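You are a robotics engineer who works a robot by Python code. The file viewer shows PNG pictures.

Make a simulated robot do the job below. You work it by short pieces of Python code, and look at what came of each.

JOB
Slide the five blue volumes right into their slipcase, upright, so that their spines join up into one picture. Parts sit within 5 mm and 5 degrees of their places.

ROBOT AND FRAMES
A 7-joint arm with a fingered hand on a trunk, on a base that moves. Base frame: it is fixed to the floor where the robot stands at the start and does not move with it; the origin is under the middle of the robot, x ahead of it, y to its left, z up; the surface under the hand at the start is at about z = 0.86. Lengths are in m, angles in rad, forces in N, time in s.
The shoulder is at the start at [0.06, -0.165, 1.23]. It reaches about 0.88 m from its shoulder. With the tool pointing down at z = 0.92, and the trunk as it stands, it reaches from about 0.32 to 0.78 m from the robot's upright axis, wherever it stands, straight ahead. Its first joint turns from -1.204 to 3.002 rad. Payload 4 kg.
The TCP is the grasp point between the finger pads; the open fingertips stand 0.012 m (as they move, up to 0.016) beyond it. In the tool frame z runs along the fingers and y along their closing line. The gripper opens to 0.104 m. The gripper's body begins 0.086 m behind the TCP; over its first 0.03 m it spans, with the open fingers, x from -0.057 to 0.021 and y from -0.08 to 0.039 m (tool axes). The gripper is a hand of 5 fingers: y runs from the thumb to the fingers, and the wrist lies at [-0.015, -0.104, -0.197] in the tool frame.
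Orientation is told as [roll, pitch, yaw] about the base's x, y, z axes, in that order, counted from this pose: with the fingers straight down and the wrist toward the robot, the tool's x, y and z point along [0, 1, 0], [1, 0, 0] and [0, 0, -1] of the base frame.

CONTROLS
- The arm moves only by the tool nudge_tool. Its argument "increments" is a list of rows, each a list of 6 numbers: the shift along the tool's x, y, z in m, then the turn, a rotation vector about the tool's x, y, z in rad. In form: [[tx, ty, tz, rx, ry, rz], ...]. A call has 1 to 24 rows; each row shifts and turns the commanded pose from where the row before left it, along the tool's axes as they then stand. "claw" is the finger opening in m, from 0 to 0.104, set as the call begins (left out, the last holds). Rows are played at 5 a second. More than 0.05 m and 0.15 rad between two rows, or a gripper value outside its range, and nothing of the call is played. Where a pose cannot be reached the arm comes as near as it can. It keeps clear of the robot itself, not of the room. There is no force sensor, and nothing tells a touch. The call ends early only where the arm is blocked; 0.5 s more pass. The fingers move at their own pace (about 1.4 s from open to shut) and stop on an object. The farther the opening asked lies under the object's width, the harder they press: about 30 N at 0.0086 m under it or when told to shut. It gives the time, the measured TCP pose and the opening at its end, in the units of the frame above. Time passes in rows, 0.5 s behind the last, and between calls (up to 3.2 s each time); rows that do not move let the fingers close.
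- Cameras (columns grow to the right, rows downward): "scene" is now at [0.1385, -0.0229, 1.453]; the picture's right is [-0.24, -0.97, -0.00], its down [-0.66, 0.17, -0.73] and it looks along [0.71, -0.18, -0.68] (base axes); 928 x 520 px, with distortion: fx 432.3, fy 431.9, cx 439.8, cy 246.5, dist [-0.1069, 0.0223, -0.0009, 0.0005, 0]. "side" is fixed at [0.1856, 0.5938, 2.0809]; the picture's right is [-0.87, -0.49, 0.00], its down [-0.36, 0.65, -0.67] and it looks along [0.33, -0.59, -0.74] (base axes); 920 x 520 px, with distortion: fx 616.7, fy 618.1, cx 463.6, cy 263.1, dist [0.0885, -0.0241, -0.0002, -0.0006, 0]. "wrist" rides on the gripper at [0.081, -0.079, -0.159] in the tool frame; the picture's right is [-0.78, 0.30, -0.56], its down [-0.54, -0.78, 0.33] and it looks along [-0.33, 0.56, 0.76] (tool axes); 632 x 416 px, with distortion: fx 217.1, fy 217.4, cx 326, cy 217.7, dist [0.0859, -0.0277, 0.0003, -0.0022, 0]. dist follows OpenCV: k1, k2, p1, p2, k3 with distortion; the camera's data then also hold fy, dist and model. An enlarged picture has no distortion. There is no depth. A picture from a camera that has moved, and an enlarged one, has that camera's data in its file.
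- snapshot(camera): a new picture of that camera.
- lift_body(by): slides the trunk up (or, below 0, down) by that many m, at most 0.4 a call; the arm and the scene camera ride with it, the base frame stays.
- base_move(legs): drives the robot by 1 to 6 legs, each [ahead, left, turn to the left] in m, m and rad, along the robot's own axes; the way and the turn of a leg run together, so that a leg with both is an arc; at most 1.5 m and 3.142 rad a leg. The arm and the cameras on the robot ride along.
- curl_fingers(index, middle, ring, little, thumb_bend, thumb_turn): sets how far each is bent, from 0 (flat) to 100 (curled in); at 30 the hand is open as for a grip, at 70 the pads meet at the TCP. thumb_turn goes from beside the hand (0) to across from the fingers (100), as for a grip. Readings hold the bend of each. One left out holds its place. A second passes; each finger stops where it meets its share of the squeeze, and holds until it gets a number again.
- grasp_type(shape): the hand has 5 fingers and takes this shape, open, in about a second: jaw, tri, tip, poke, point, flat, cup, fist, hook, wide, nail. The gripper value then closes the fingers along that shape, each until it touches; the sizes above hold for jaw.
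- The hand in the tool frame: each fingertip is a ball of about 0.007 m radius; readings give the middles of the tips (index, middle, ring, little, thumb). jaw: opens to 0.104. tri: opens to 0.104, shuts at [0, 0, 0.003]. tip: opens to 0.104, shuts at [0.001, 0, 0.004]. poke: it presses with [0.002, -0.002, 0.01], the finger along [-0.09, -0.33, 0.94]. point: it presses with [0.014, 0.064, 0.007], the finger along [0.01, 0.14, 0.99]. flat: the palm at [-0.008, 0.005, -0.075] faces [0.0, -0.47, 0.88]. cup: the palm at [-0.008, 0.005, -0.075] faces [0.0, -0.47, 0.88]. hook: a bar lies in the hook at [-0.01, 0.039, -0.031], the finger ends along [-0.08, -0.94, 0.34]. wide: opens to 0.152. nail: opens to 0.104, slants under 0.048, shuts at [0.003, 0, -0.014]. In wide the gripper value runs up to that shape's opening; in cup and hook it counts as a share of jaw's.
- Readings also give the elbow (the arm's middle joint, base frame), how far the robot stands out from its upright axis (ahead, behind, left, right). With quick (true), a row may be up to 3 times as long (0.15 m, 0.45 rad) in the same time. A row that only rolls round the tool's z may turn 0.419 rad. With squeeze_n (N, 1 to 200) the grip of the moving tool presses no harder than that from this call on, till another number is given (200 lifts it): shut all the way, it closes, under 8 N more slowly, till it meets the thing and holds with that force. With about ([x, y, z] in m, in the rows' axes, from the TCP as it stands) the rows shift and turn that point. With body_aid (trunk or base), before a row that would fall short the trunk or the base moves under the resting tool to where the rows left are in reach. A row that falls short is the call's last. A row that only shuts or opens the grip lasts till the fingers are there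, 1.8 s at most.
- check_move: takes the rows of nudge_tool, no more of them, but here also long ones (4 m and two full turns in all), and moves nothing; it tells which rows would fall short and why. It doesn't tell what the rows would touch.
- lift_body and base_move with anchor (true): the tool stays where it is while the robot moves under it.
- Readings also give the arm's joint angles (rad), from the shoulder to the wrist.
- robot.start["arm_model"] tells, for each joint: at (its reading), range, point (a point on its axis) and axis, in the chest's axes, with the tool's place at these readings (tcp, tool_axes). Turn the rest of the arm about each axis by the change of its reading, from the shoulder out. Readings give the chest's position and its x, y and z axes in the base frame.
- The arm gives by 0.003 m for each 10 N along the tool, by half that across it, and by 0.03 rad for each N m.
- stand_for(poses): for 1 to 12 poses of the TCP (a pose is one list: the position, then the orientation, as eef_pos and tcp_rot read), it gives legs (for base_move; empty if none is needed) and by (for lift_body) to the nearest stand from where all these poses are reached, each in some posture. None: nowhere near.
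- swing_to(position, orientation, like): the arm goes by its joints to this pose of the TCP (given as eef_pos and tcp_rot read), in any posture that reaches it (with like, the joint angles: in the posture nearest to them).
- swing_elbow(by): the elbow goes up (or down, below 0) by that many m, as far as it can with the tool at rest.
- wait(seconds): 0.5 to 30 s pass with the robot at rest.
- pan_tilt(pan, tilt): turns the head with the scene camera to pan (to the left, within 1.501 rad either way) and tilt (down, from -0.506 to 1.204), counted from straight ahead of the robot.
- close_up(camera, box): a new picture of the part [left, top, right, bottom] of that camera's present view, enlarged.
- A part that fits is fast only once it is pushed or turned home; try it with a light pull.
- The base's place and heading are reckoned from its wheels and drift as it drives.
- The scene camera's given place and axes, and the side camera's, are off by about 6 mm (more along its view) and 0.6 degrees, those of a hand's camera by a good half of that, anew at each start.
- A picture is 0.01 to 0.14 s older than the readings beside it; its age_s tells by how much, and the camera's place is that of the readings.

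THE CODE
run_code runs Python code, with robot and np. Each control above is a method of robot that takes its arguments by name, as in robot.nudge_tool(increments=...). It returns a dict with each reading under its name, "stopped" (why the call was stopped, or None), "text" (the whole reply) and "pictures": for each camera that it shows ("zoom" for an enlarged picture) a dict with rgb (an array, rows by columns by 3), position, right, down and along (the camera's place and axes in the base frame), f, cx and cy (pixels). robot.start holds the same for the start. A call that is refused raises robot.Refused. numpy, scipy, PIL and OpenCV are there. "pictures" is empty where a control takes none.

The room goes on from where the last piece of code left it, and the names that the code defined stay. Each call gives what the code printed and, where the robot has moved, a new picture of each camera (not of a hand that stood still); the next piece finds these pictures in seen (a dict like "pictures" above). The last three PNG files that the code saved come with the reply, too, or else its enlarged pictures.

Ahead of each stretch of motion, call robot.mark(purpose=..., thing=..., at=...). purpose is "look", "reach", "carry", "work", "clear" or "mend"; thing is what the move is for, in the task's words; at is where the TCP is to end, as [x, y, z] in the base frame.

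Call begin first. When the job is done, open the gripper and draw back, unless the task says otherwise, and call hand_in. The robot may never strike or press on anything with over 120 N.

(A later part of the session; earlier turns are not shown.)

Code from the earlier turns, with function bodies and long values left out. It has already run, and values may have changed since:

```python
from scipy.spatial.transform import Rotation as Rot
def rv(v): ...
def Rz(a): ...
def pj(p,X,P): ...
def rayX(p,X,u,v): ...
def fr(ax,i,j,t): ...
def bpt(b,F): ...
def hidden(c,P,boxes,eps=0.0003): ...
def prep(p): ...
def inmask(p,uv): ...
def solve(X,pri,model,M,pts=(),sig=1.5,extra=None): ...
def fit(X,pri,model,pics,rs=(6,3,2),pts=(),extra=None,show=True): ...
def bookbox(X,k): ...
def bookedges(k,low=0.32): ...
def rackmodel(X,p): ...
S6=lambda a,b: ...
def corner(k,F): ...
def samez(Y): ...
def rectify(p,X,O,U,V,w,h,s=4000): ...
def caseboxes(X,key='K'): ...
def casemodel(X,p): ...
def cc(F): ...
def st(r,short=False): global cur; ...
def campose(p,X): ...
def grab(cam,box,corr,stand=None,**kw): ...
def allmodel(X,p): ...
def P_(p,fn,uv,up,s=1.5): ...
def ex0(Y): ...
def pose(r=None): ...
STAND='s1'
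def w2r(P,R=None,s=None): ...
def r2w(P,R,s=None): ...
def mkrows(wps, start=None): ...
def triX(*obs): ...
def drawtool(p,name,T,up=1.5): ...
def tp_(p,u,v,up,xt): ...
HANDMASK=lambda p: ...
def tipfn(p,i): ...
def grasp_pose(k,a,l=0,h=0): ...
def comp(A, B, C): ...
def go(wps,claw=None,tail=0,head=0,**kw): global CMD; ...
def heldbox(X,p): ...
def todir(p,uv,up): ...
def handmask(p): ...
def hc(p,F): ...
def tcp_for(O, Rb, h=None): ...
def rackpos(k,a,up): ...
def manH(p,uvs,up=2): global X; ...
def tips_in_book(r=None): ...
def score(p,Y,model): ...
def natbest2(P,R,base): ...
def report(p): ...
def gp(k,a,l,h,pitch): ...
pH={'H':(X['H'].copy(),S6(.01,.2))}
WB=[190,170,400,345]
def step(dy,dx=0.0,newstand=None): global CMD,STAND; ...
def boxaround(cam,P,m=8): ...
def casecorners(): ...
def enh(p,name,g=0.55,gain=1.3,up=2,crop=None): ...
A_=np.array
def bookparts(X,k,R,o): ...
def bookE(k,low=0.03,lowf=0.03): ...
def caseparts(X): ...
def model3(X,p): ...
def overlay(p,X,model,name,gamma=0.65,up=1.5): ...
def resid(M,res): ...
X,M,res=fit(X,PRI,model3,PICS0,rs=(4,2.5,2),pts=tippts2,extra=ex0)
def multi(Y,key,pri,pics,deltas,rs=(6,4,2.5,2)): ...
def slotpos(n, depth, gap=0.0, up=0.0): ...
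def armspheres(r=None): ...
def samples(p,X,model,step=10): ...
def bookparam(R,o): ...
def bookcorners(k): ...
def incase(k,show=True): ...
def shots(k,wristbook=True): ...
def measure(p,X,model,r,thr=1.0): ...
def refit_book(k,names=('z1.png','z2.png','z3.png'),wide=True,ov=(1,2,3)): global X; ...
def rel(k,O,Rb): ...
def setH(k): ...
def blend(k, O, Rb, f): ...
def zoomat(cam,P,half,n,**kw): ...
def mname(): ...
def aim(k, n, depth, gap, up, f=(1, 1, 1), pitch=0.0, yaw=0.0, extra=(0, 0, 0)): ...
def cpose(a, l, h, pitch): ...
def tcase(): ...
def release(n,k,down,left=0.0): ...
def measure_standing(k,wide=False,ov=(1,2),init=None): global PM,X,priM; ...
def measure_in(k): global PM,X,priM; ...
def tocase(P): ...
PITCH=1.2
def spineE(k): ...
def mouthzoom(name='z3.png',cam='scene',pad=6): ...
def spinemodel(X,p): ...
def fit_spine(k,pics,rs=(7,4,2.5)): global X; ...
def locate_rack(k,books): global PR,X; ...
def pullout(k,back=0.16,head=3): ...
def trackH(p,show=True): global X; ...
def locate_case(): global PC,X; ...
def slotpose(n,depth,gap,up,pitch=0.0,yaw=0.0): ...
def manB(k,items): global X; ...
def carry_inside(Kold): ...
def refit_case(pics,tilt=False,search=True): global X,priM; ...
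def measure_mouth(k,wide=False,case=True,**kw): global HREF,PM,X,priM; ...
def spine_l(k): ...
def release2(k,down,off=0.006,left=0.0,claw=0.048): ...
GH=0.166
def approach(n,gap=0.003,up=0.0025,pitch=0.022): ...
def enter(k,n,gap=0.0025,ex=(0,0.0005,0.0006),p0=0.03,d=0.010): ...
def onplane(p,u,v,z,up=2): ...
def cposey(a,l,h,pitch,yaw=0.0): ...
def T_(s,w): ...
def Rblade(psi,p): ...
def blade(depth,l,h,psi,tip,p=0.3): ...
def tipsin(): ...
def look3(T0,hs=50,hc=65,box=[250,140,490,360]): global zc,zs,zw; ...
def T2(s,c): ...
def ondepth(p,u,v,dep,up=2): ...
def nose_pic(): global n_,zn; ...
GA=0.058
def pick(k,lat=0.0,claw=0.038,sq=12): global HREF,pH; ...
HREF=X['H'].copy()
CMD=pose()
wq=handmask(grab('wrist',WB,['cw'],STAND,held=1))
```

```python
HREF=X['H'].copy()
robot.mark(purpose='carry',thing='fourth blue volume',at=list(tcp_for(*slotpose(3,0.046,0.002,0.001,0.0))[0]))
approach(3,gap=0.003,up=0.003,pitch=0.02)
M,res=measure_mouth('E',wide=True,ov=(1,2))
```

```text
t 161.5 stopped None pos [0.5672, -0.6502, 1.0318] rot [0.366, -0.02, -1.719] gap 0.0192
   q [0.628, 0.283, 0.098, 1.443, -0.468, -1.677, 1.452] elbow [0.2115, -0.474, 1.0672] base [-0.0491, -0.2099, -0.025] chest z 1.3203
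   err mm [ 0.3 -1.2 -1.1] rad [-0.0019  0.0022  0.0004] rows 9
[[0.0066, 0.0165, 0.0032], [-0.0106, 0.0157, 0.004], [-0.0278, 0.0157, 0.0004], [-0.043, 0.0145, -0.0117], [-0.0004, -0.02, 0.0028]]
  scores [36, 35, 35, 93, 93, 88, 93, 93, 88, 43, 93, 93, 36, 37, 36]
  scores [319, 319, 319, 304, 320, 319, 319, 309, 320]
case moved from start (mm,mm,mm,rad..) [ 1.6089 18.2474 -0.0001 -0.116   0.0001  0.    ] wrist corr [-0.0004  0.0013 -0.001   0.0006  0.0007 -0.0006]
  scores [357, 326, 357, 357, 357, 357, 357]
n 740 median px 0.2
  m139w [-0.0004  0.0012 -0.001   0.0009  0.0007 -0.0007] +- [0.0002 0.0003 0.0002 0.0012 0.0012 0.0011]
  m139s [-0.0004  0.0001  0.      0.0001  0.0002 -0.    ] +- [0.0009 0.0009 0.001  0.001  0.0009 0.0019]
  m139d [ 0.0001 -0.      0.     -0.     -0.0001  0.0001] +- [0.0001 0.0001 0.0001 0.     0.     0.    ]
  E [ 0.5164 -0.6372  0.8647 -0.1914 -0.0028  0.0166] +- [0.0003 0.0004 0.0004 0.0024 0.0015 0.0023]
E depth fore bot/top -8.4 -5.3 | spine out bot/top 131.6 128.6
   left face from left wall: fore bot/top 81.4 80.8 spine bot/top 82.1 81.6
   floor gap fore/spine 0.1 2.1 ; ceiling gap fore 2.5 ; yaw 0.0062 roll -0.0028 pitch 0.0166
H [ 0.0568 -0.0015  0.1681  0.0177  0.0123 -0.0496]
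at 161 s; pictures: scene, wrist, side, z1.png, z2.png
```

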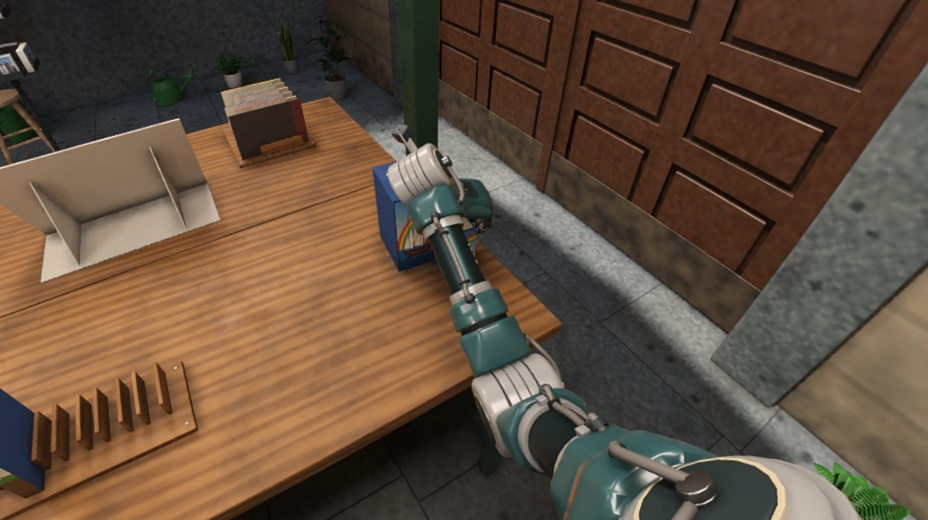

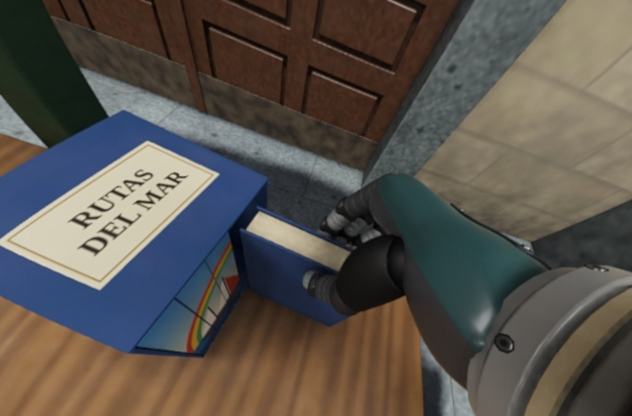

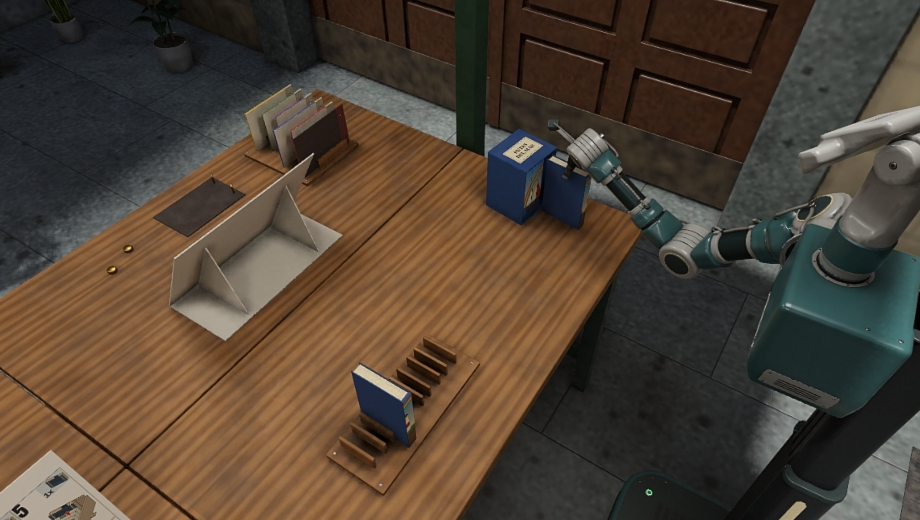

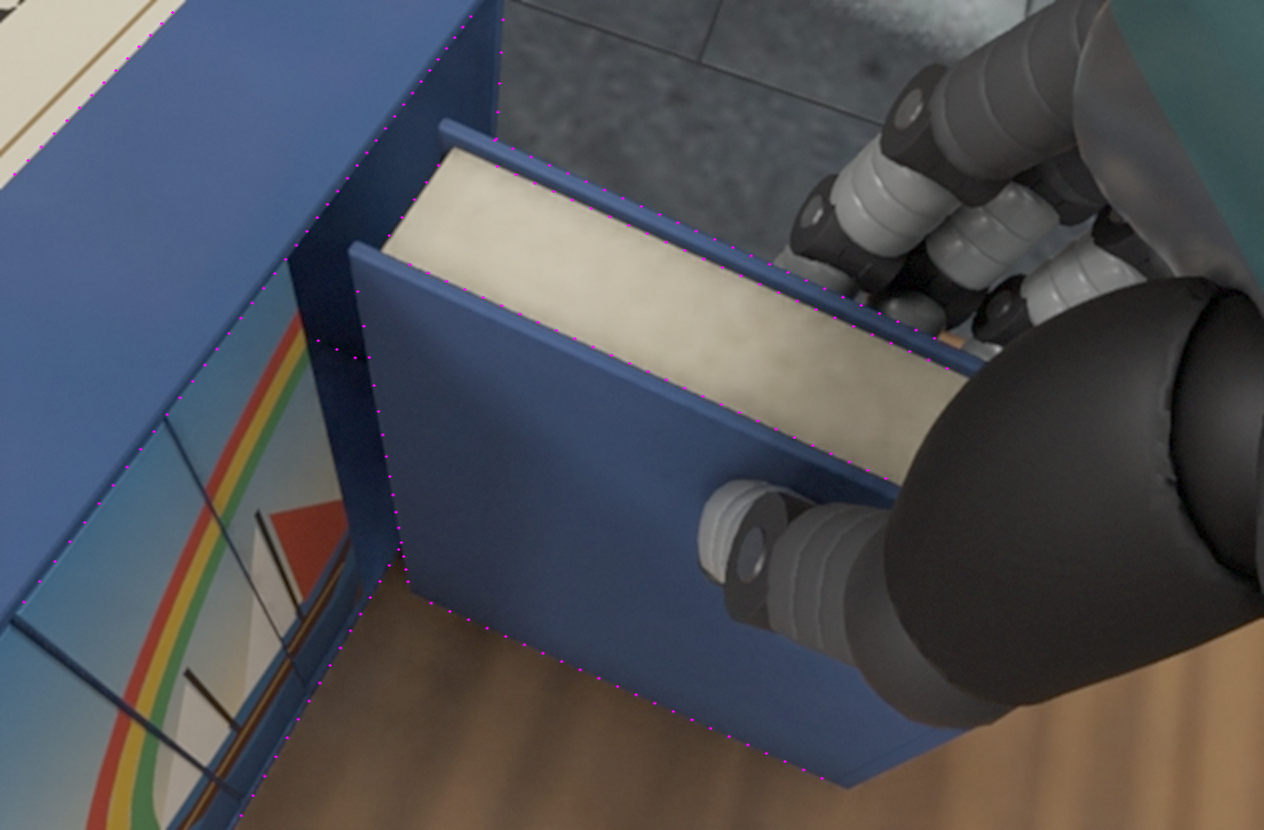

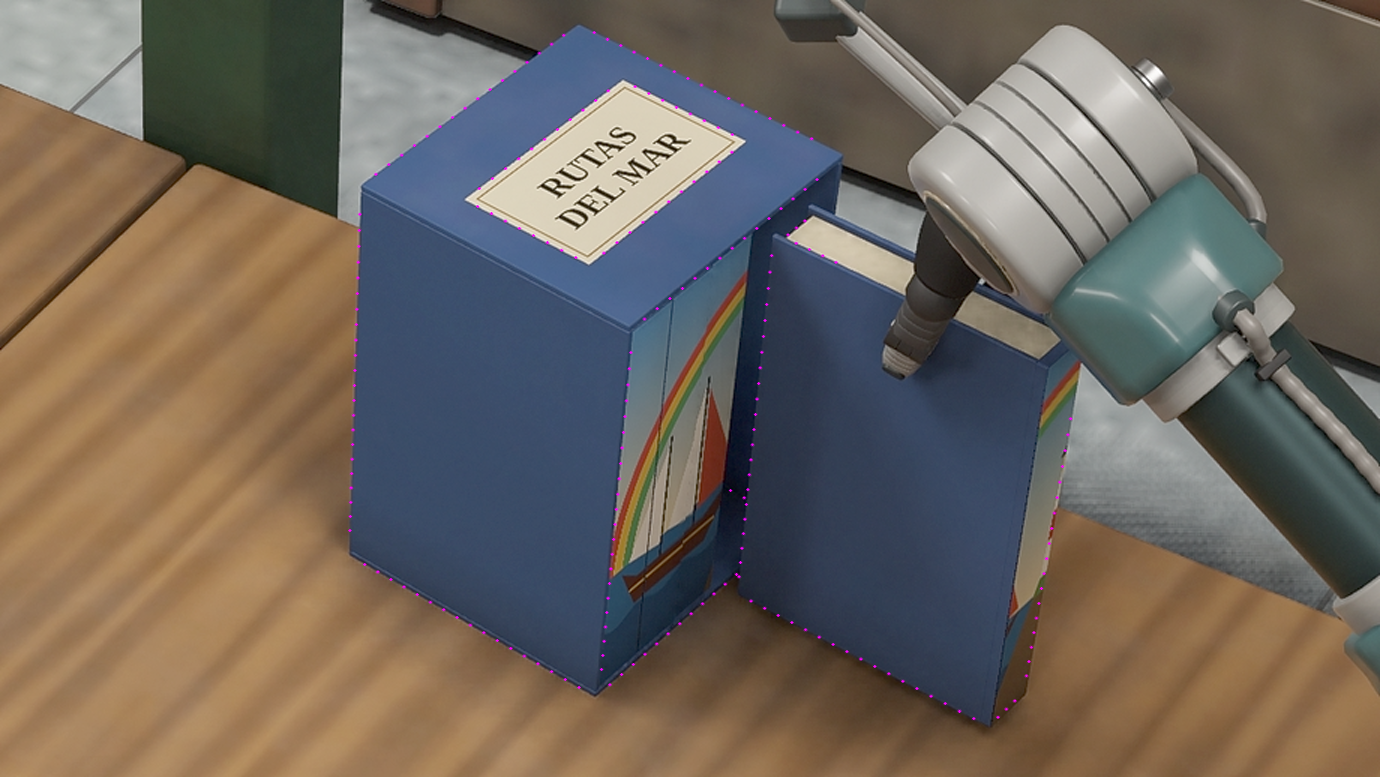

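```python
enter('E',3,gap=0.003,ex=(0,0.0,0.0006),p0=0.026,d=0.011)
M,res=measure_mouth('E',wide=True,ov=(1,2))
```

```text
t 163.2 stopped None pos [0.5854, -0.6547, 1.0332] rot [0.368, -0.009, -1.724] gap 0.0192
   q [0.686, 0.279, 0.093, 1.353, -0.473, -1.646, 1.466] elbow [0.2272, -0.4732, 1.0813] base [-0.0491, -0.2099, -0.025] chest z 1.3203
   err mm [-0.4 -2.7 -1.9] rad [ 0.007   0.0005 -0.0002] rows 7
[[0.0066, 0.0165, 0.0032], [-0.0106, 0.0157, 0.004], [-0.0278, 0.0157, 0.0004], [-0.043, 0.0145, -0.0117], [-0.0004, -0.02, 0.0028]]
  scores [34, 32, 29, 79, 79, 72, 79, 79, 76, 35, 78, 78, 33, 33, 33]
  scores [298, 298, 298, 298, 298, 273, 297, 298, 298]
case moved from start (mm,mm,mm,rad..) [ 1.5649 18.2337  0.     -0.1161  0.0001  0.    ] wrist corr [-0.0007  0.0007  0.0003  0.0018  0.0011  0.0014]
  scores [333, 333, 333, 333, 333, 333, 333]
n 693 median px 0.18
  m140w [-0.0007  0.0007  0.0003  0.0021  0.0013  0.0012] +- [0.0002 0.0003 0.0002 0.0014 0.0012 0.001 ]
  m140s [-0.0006  0.0001  0.      0.0002  0.0001 -0.0001] +- [0.0008 0.0009 0.001  0.001  0.0009 0.0018]
  m140d [ 0.0001 -0.     -0.     -0.     -0.0001  0.0001] +- [0.0001 0.0001 0.0001 0.     0.     0.    ]
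  E [ 0.5333 -0.6379  0.8666 -0.1985  0.0069  0.0201] +- [0.0004 0.0005 0.0006 0.0033 0.0016 0.0048]
E depth fore bot/top 8.4 12.1 | spine out bot/top 114.9 111.2
   left face from left wall: fore bot/top 79.6 80.9 spine bot/top 79.5 80.8
   floor gap fore/spine 1.5 4.0 ; ceiling gap fore 1.0 ; yaw -0.0010 roll 0.0069 pitch 0.0201
H [ 0.0582 -0.0028  0.1679  0.0164  0.0173 -0.0519]
at 163 s; pictures: scene, wrist, side, z1.png, z2.png
```

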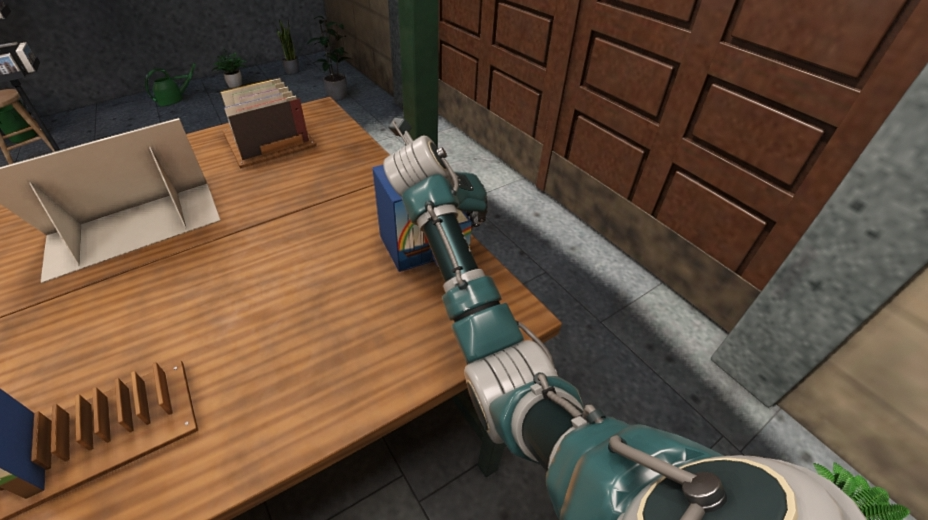

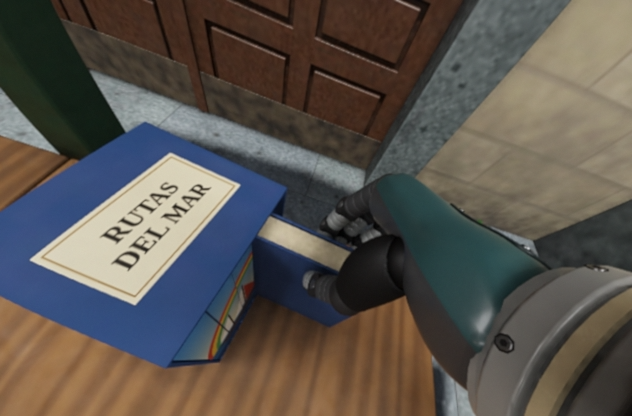

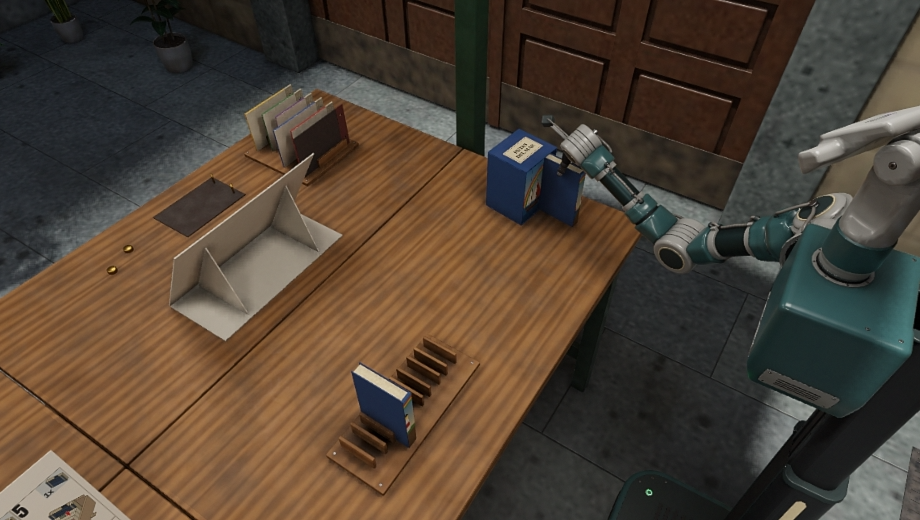

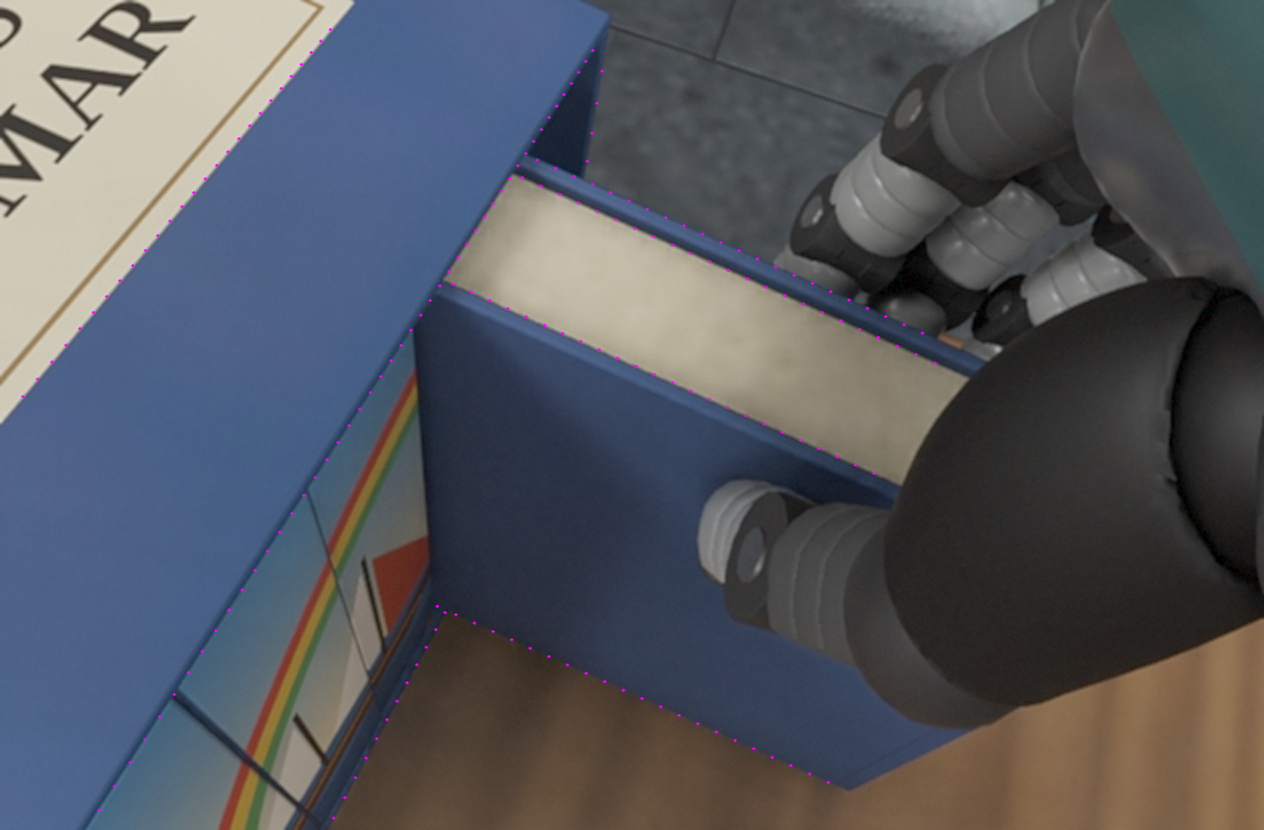

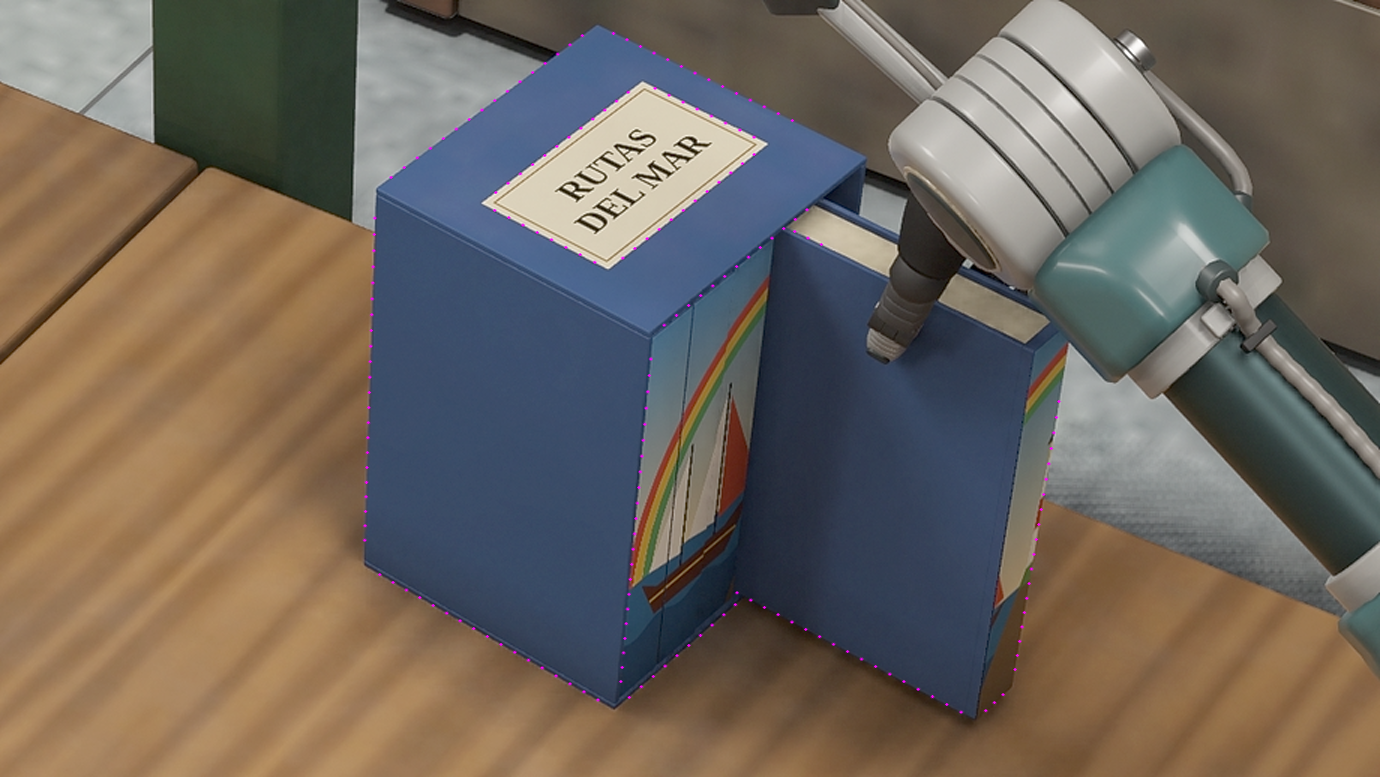

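```python
def aimc(k,n,depth,gap,up,roll=None,pitch=0.0,yaw=0.0):
    # the commanded pose makes the same rigid move that takes the book to its aim (keeps the arm's steady lag)
    b=bookbox(X,k);O,Rb=slotpos(n,depth,gap,up);m=A_([X['dim'][0],0,0])
    w=Rot.from_matrix(Rb.T@b[0]).as_rotvec();Rn=Rb@rv([w[0] if roll is None else roll,pitch,yaw]);On=O+Rb@m-Rn@m
    P,R=r2w(*CMD);dR=Rn@b[0].T
    return w2r(On+dR@(P-b[1]),dR@R)
go([(*aimc('E',3,0.020,0.0016,0.0014,0.005,0.007,0.008),0.005),(*aimc('E',3,0.034,0.0012,0.0015,0.004,0.001,0.016),0.005)])
M,res=measure_mouth('E',wide=True,ov=(1,2))
```

```text
t 164.8 stopped None pos [0.6076, -0.6573, 1.0331] rot [0.384, -0.02, -1.706] gap 0.0182
   q [0.738, 0.279, 0.08, 1.251, -0.476, -1.576, 1.485] elbow [0.2402, -0.4743, 1.0917] base [-0.0491, -0.2099, -0.025] chest z 1.3203
   err mm [-0.1 -0.8 -0.8] rad [0.0003 0.0045 0.0011] rows 5
  scores [53, 34, 35, 53, 46, 33, 47, 47, 46, 22, 32, 48, 16, 18, 33]
  scores [346, 346, 346, 346, 346, 344, 346, 345, 346]
case moved from start (mm,mm,mm,rad..) [ 1.6379 18.1297 -0.     -0.1157  0.0001  0.    ] wrist corr [0.     0.0004 0.0004 0.0013 0.0008 0.0021]
  scores [315, 315, 315, 315, 315, 315, 315]
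n 651 median px 0.2
  m141w [0.     0.0004 0.0004 0.0014 0.0008 0.002 ] +- [0.0002 0.0003 0.0002 0.0016 0.0013 0.001 ]
  m141s [-0.0006  0.0001  0.      0.0001 -0.0001 -0.0001] +- [0.0008 0.0009 0.001  0.001  0.0009 0.0018]
  m141d [ 0.0001 -0.     -0.     -0.     -0.0001  0.0001] +- [0.0001 0.0001 0.0001 0.     0.     0.    ]
  E [ 0.5579 -0.6441  0.8659 -0.1875  0.0019  0.014 ] +- [0.0004 0.0005 0.0006 0.0043 0.0017 0.0051]
E depth fore bot/top 33.6 36.2 | spine out bot/top 89.6 87.1
   left face from left wall: fore bot/top 79.5 79.8 spine bot/top 80.7 81.0
   floor gap fore/spine 1.7 3.4 ; ceiling gap fore 0.9 ; yaw 0.0097 roll 0.0019 pitch 0.0140
H [ 0.0562 -0.0009  0.168   0.0219  0.0277 -0.0589]
at 165 s; pictures: scene, wrist, side, z1.png, z2.png
```

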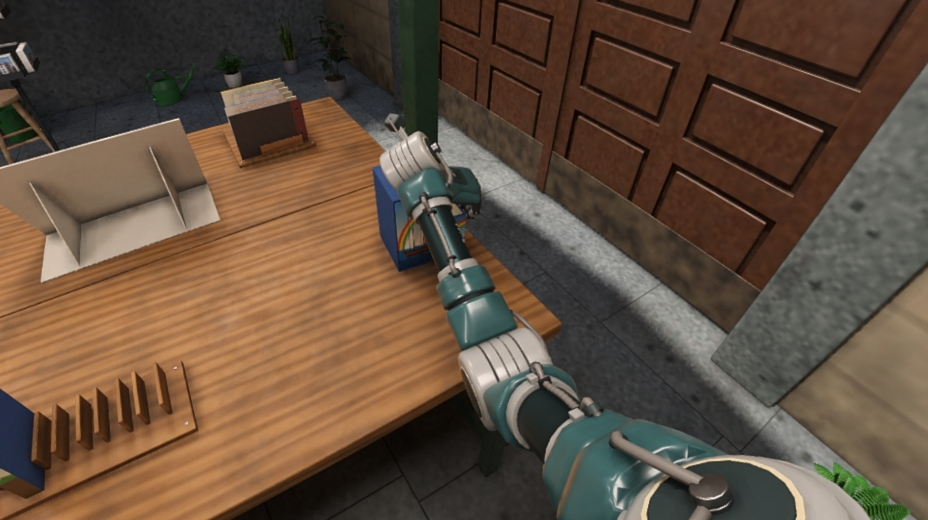

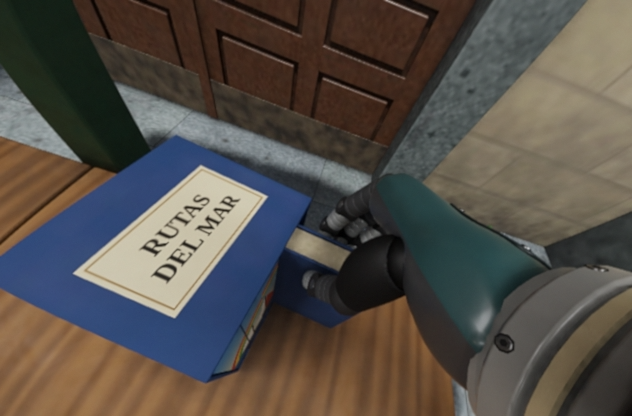

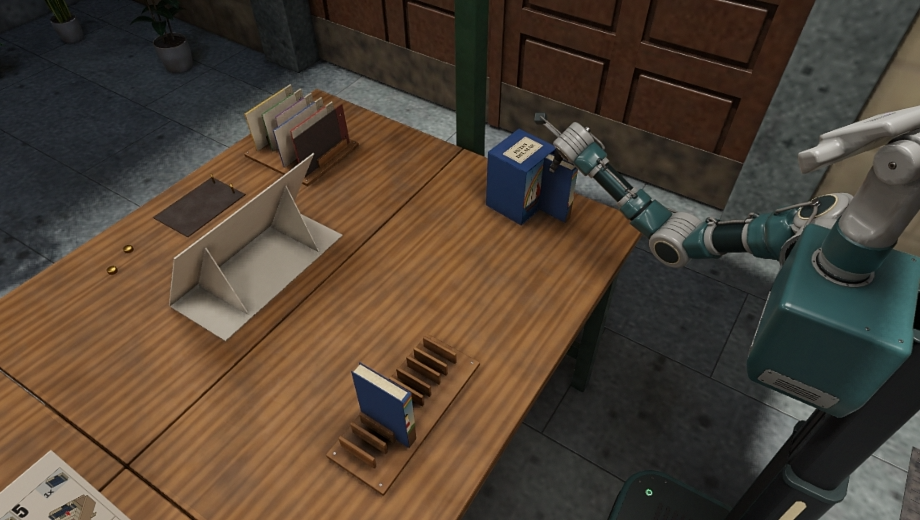

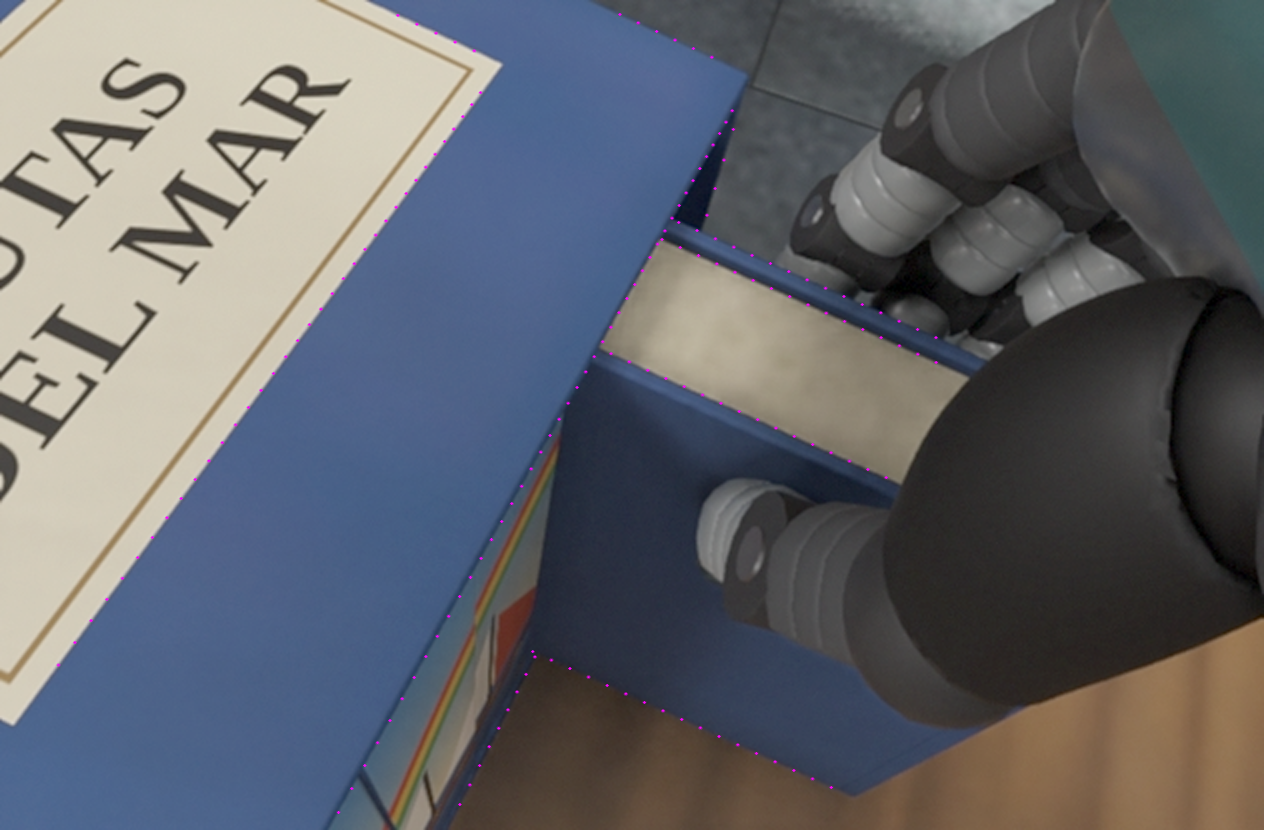

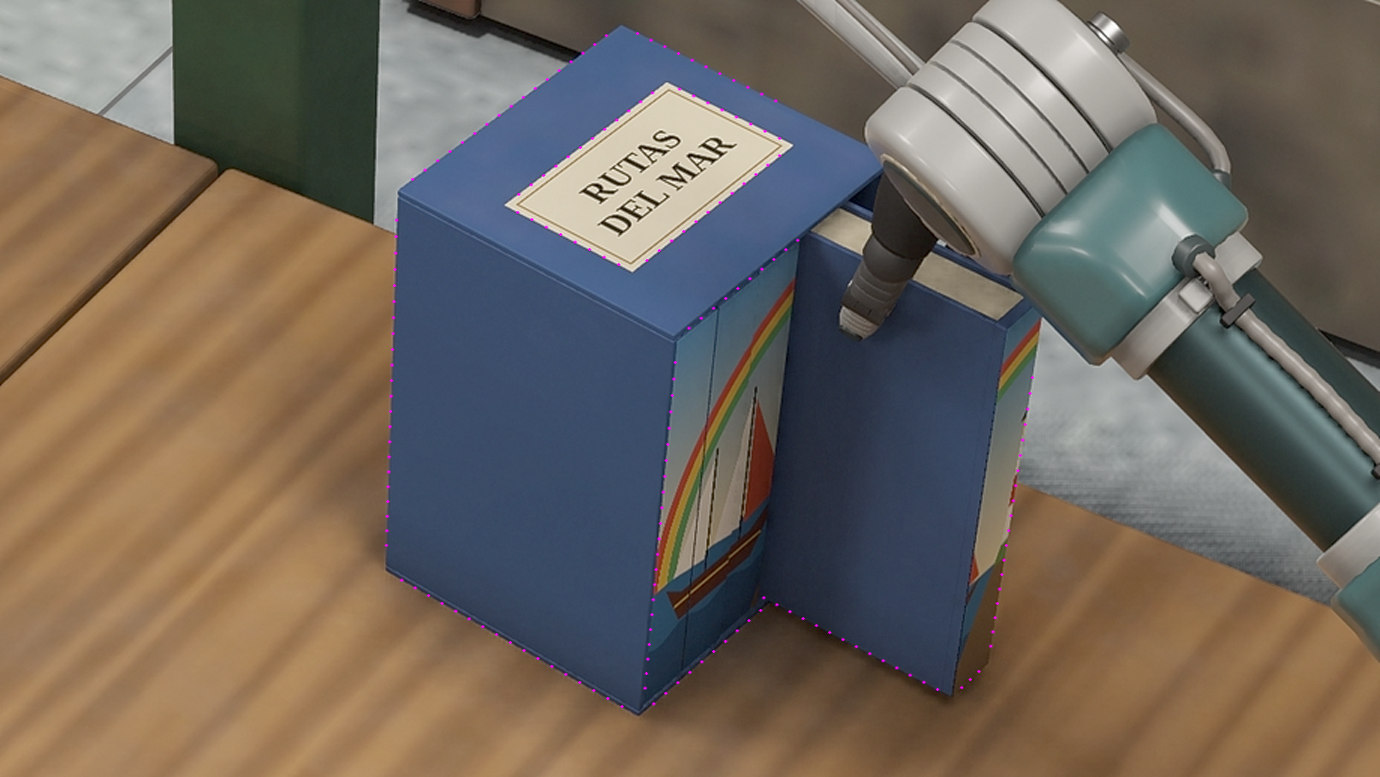

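```python
go([(*aimc('E',3,0.040,0.001,0.0012,None,0.006,0.015),0.004),(*aimc('E',3,0.047,0.0003,0.0011,None,0.003,0.02),0.004)])
M,res=measure_mouth('E',wide=False,ov=(1,2))
```

```text
t 166.0 stopped None pos [0.6202, -0.6608, 1.0329] rot [0.397, -0.02, -1.7] gap 0.0183
   q [0.763, 0.278, 0.079, 1.204, -0.475, -1.536, 1.496] elbow [0.2448, -0.4705, 1.0964] base [-0.0491, -0.2099, -0.025] chest z 1.3195
   err mm [ 1.  -2.7  0.3] rad [ 0.0007  0.0024 -0.0029] rows 4
  scores [240, 251, 225, 254, 255, 209, 241, 239, 240]
case moved from start (mm,mm,mm,rad..) [ 1.6575 18.2059  0.0001 -0.1155  0.0001  0.    ] wrist corr [-0.0015 -0.0013  0.001   0.0092 -0.0029  0.0062]
  scores [237, 236, 237, 237, 237, 237, 237]
n 490 median px 0.23
  m142w [-0.0016 -0.0012  0.001   0.0083 -0.0028  0.0059] +- [0.0003 0.0005 0.0002 0.0026 0.0018 0.0013]
  m142s [-0.0005  0.0001  0.      0.0001  0.0001 -0.0002] +- [0.0009 0.0009 0.001  0.001  0.0009 0.0018]
  m142d [ 0.0001  0.      0.      0.     -0.0001  0.0001] +- [0.0001 0.0001 0.0001 0.     0.     0.    ]
  E [ 0.5707 -0.6461  0.8659 -0.1716  0.0079  0.0026] +- [0.0005 0.0007 0.0008 0.0061 0.0024 0.005 ]
E depth fore bot/top 46.5 47.0 | spine out bot/top 76.7 76.2
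   left face from left wall: fore bot/top 77.0 78.4 spine bot/top 80.1 81.6
   floor gap fore/spine 3.0 3.3 ; ceiling gap fore -0.5 ; yaw 0.0255 roll 0.0079 pitch 0.0026
H [ 0.0581 -0.0024  0.1672  0.0273  0.0291 -0.0494]
at 166 s; pictures: scene, wrist, side, z1.png, z2.png
```

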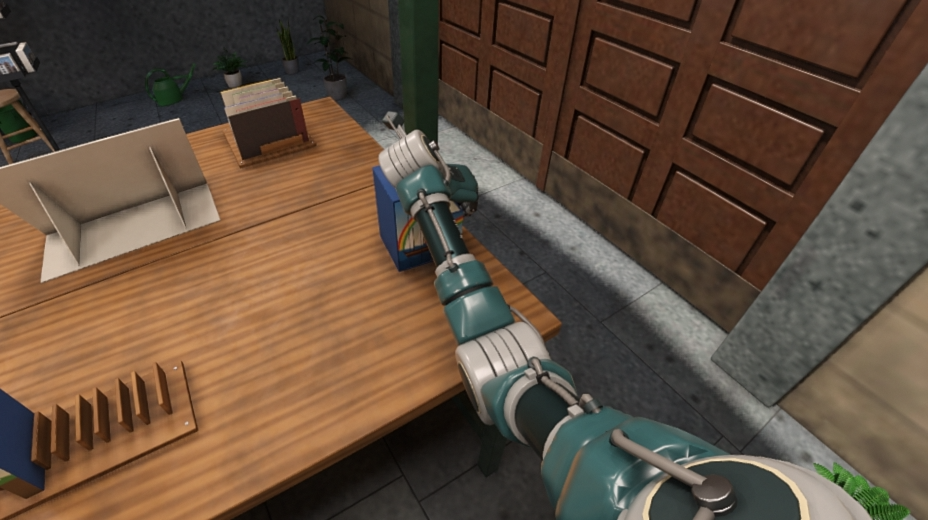

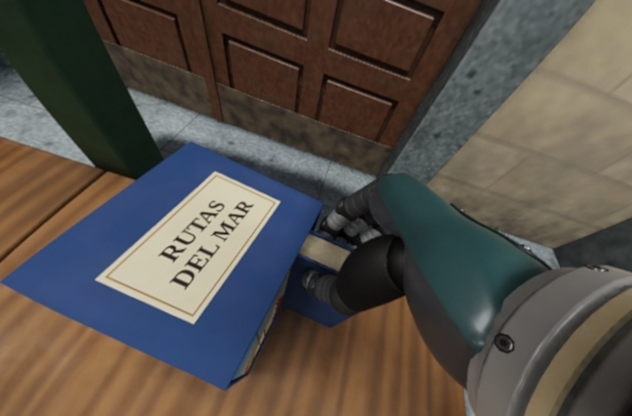

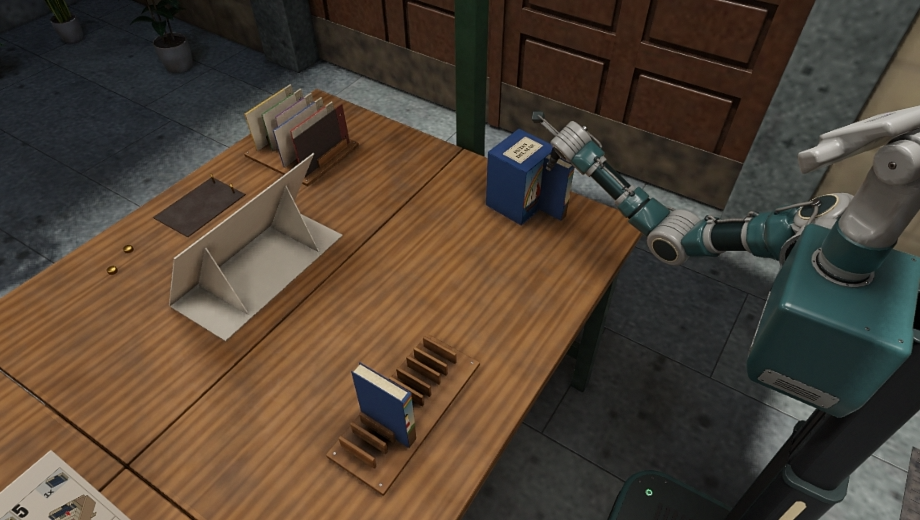

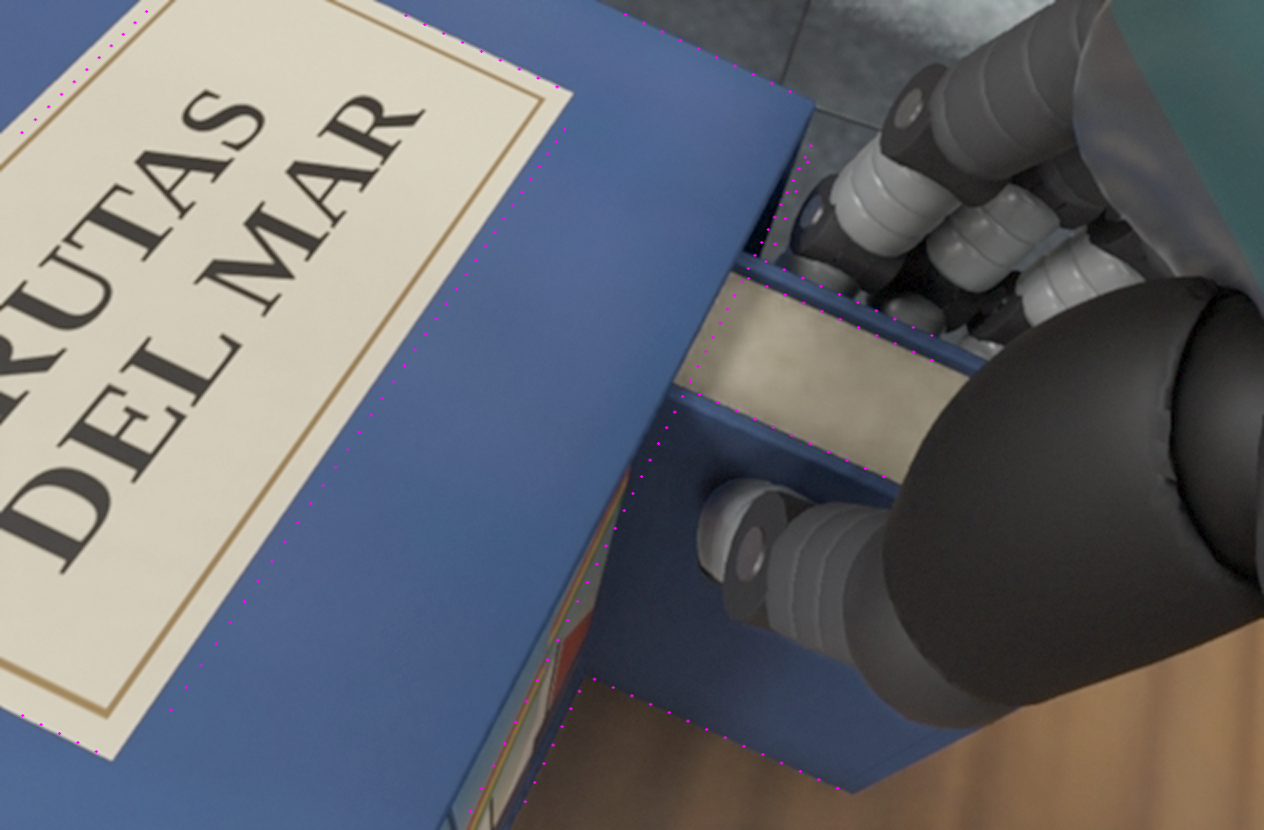

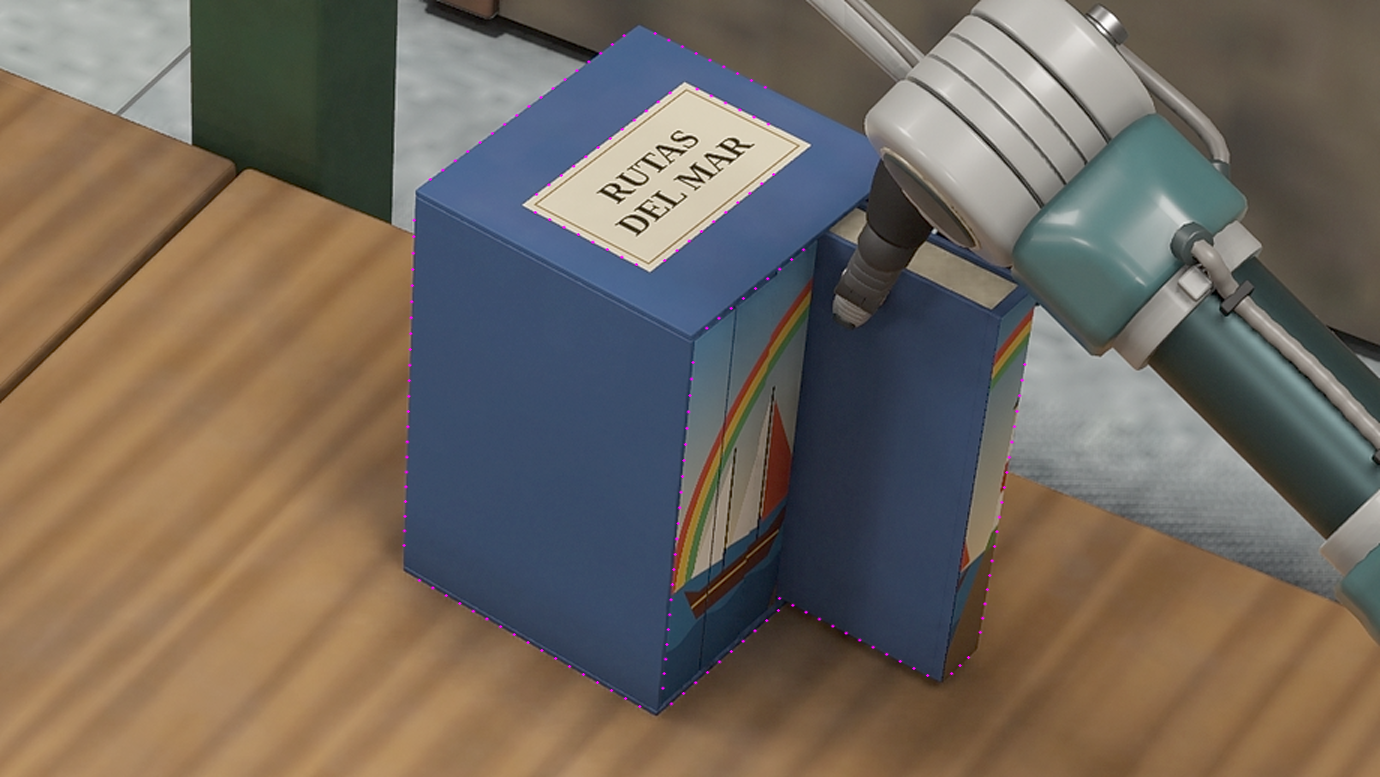

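```python
def refit_wrist(k=None):
    global X
    n=mname();only=[dict(p,books='',occ=p['occ']+p['books']) for p in PM if p['corr'][0]=='cw']
    X[n+'w']=np.zeros(6)
    D=[A_([a,b,c,0,0,0]) for a in (-.002,0,.002) for b in (-.002,0,.002) for c in (-.0015,.0015)]
    X=multi(X,n+'w',{n+'w':priM[n+'w']},only,D,rs=(8,5,3));print(X[n+'w'])
    if k: refit_book(k,wide=True,ov=(1,2));setH(k)
refit_wrist('E')
```

```text
scores [152, 151, 151, 283, 164, 283, 147, 224, 283, 283, 283, 283, 283, 224, 283, 283, 283, 283]
[ 0.0006  0.0012  0.0013  0.0019 -0.0003  0.0014]
  scores [304, 304, 304, 304, 304, 304, 304]
n 627 median px 0.19
  m142w [ 0.0006  0.0013  0.0013  0.0016 -0.0005  0.0013] +- [0.0002 0.0004 0.0001 0.0018 0.0013 0.001 ]
  m142s [-0.0005  0.0001  0.      0.0001  0.0001 -0.0002] +- [0.0009 0.0009 0.001  0.001  0.0009 0.0018]
  m142d [ 0.0001  0.      0.      0.     -0.0001  0.0001] +- [0.0001 0.0001 0.0001 0.     0.     0.    ]
  E [ 0.571  -0.6468  0.8651 -0.1737  0.0027  0.    ] +- [0.0004 0.0005 0.0006 0.0057 0.0019 0.005 ]
E depth fore bot/top 46.9 46.9 | spine out bot/top 76.3 76.3
   left face from left wall: fore bot/top 77.9 78.4 spine bot/top 80.8 81.3
   floor gap fore/spine 2.5 2.5 ; ceiling gap fore 0.0 ; yaw 0.0234 roll 0.0027 pitch 0.0000
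H [ 0.0582 -0.0025  0.1678  0.022   0.0267 -0.0514]
at 166 s; pictures: z1.png, z2.png
```

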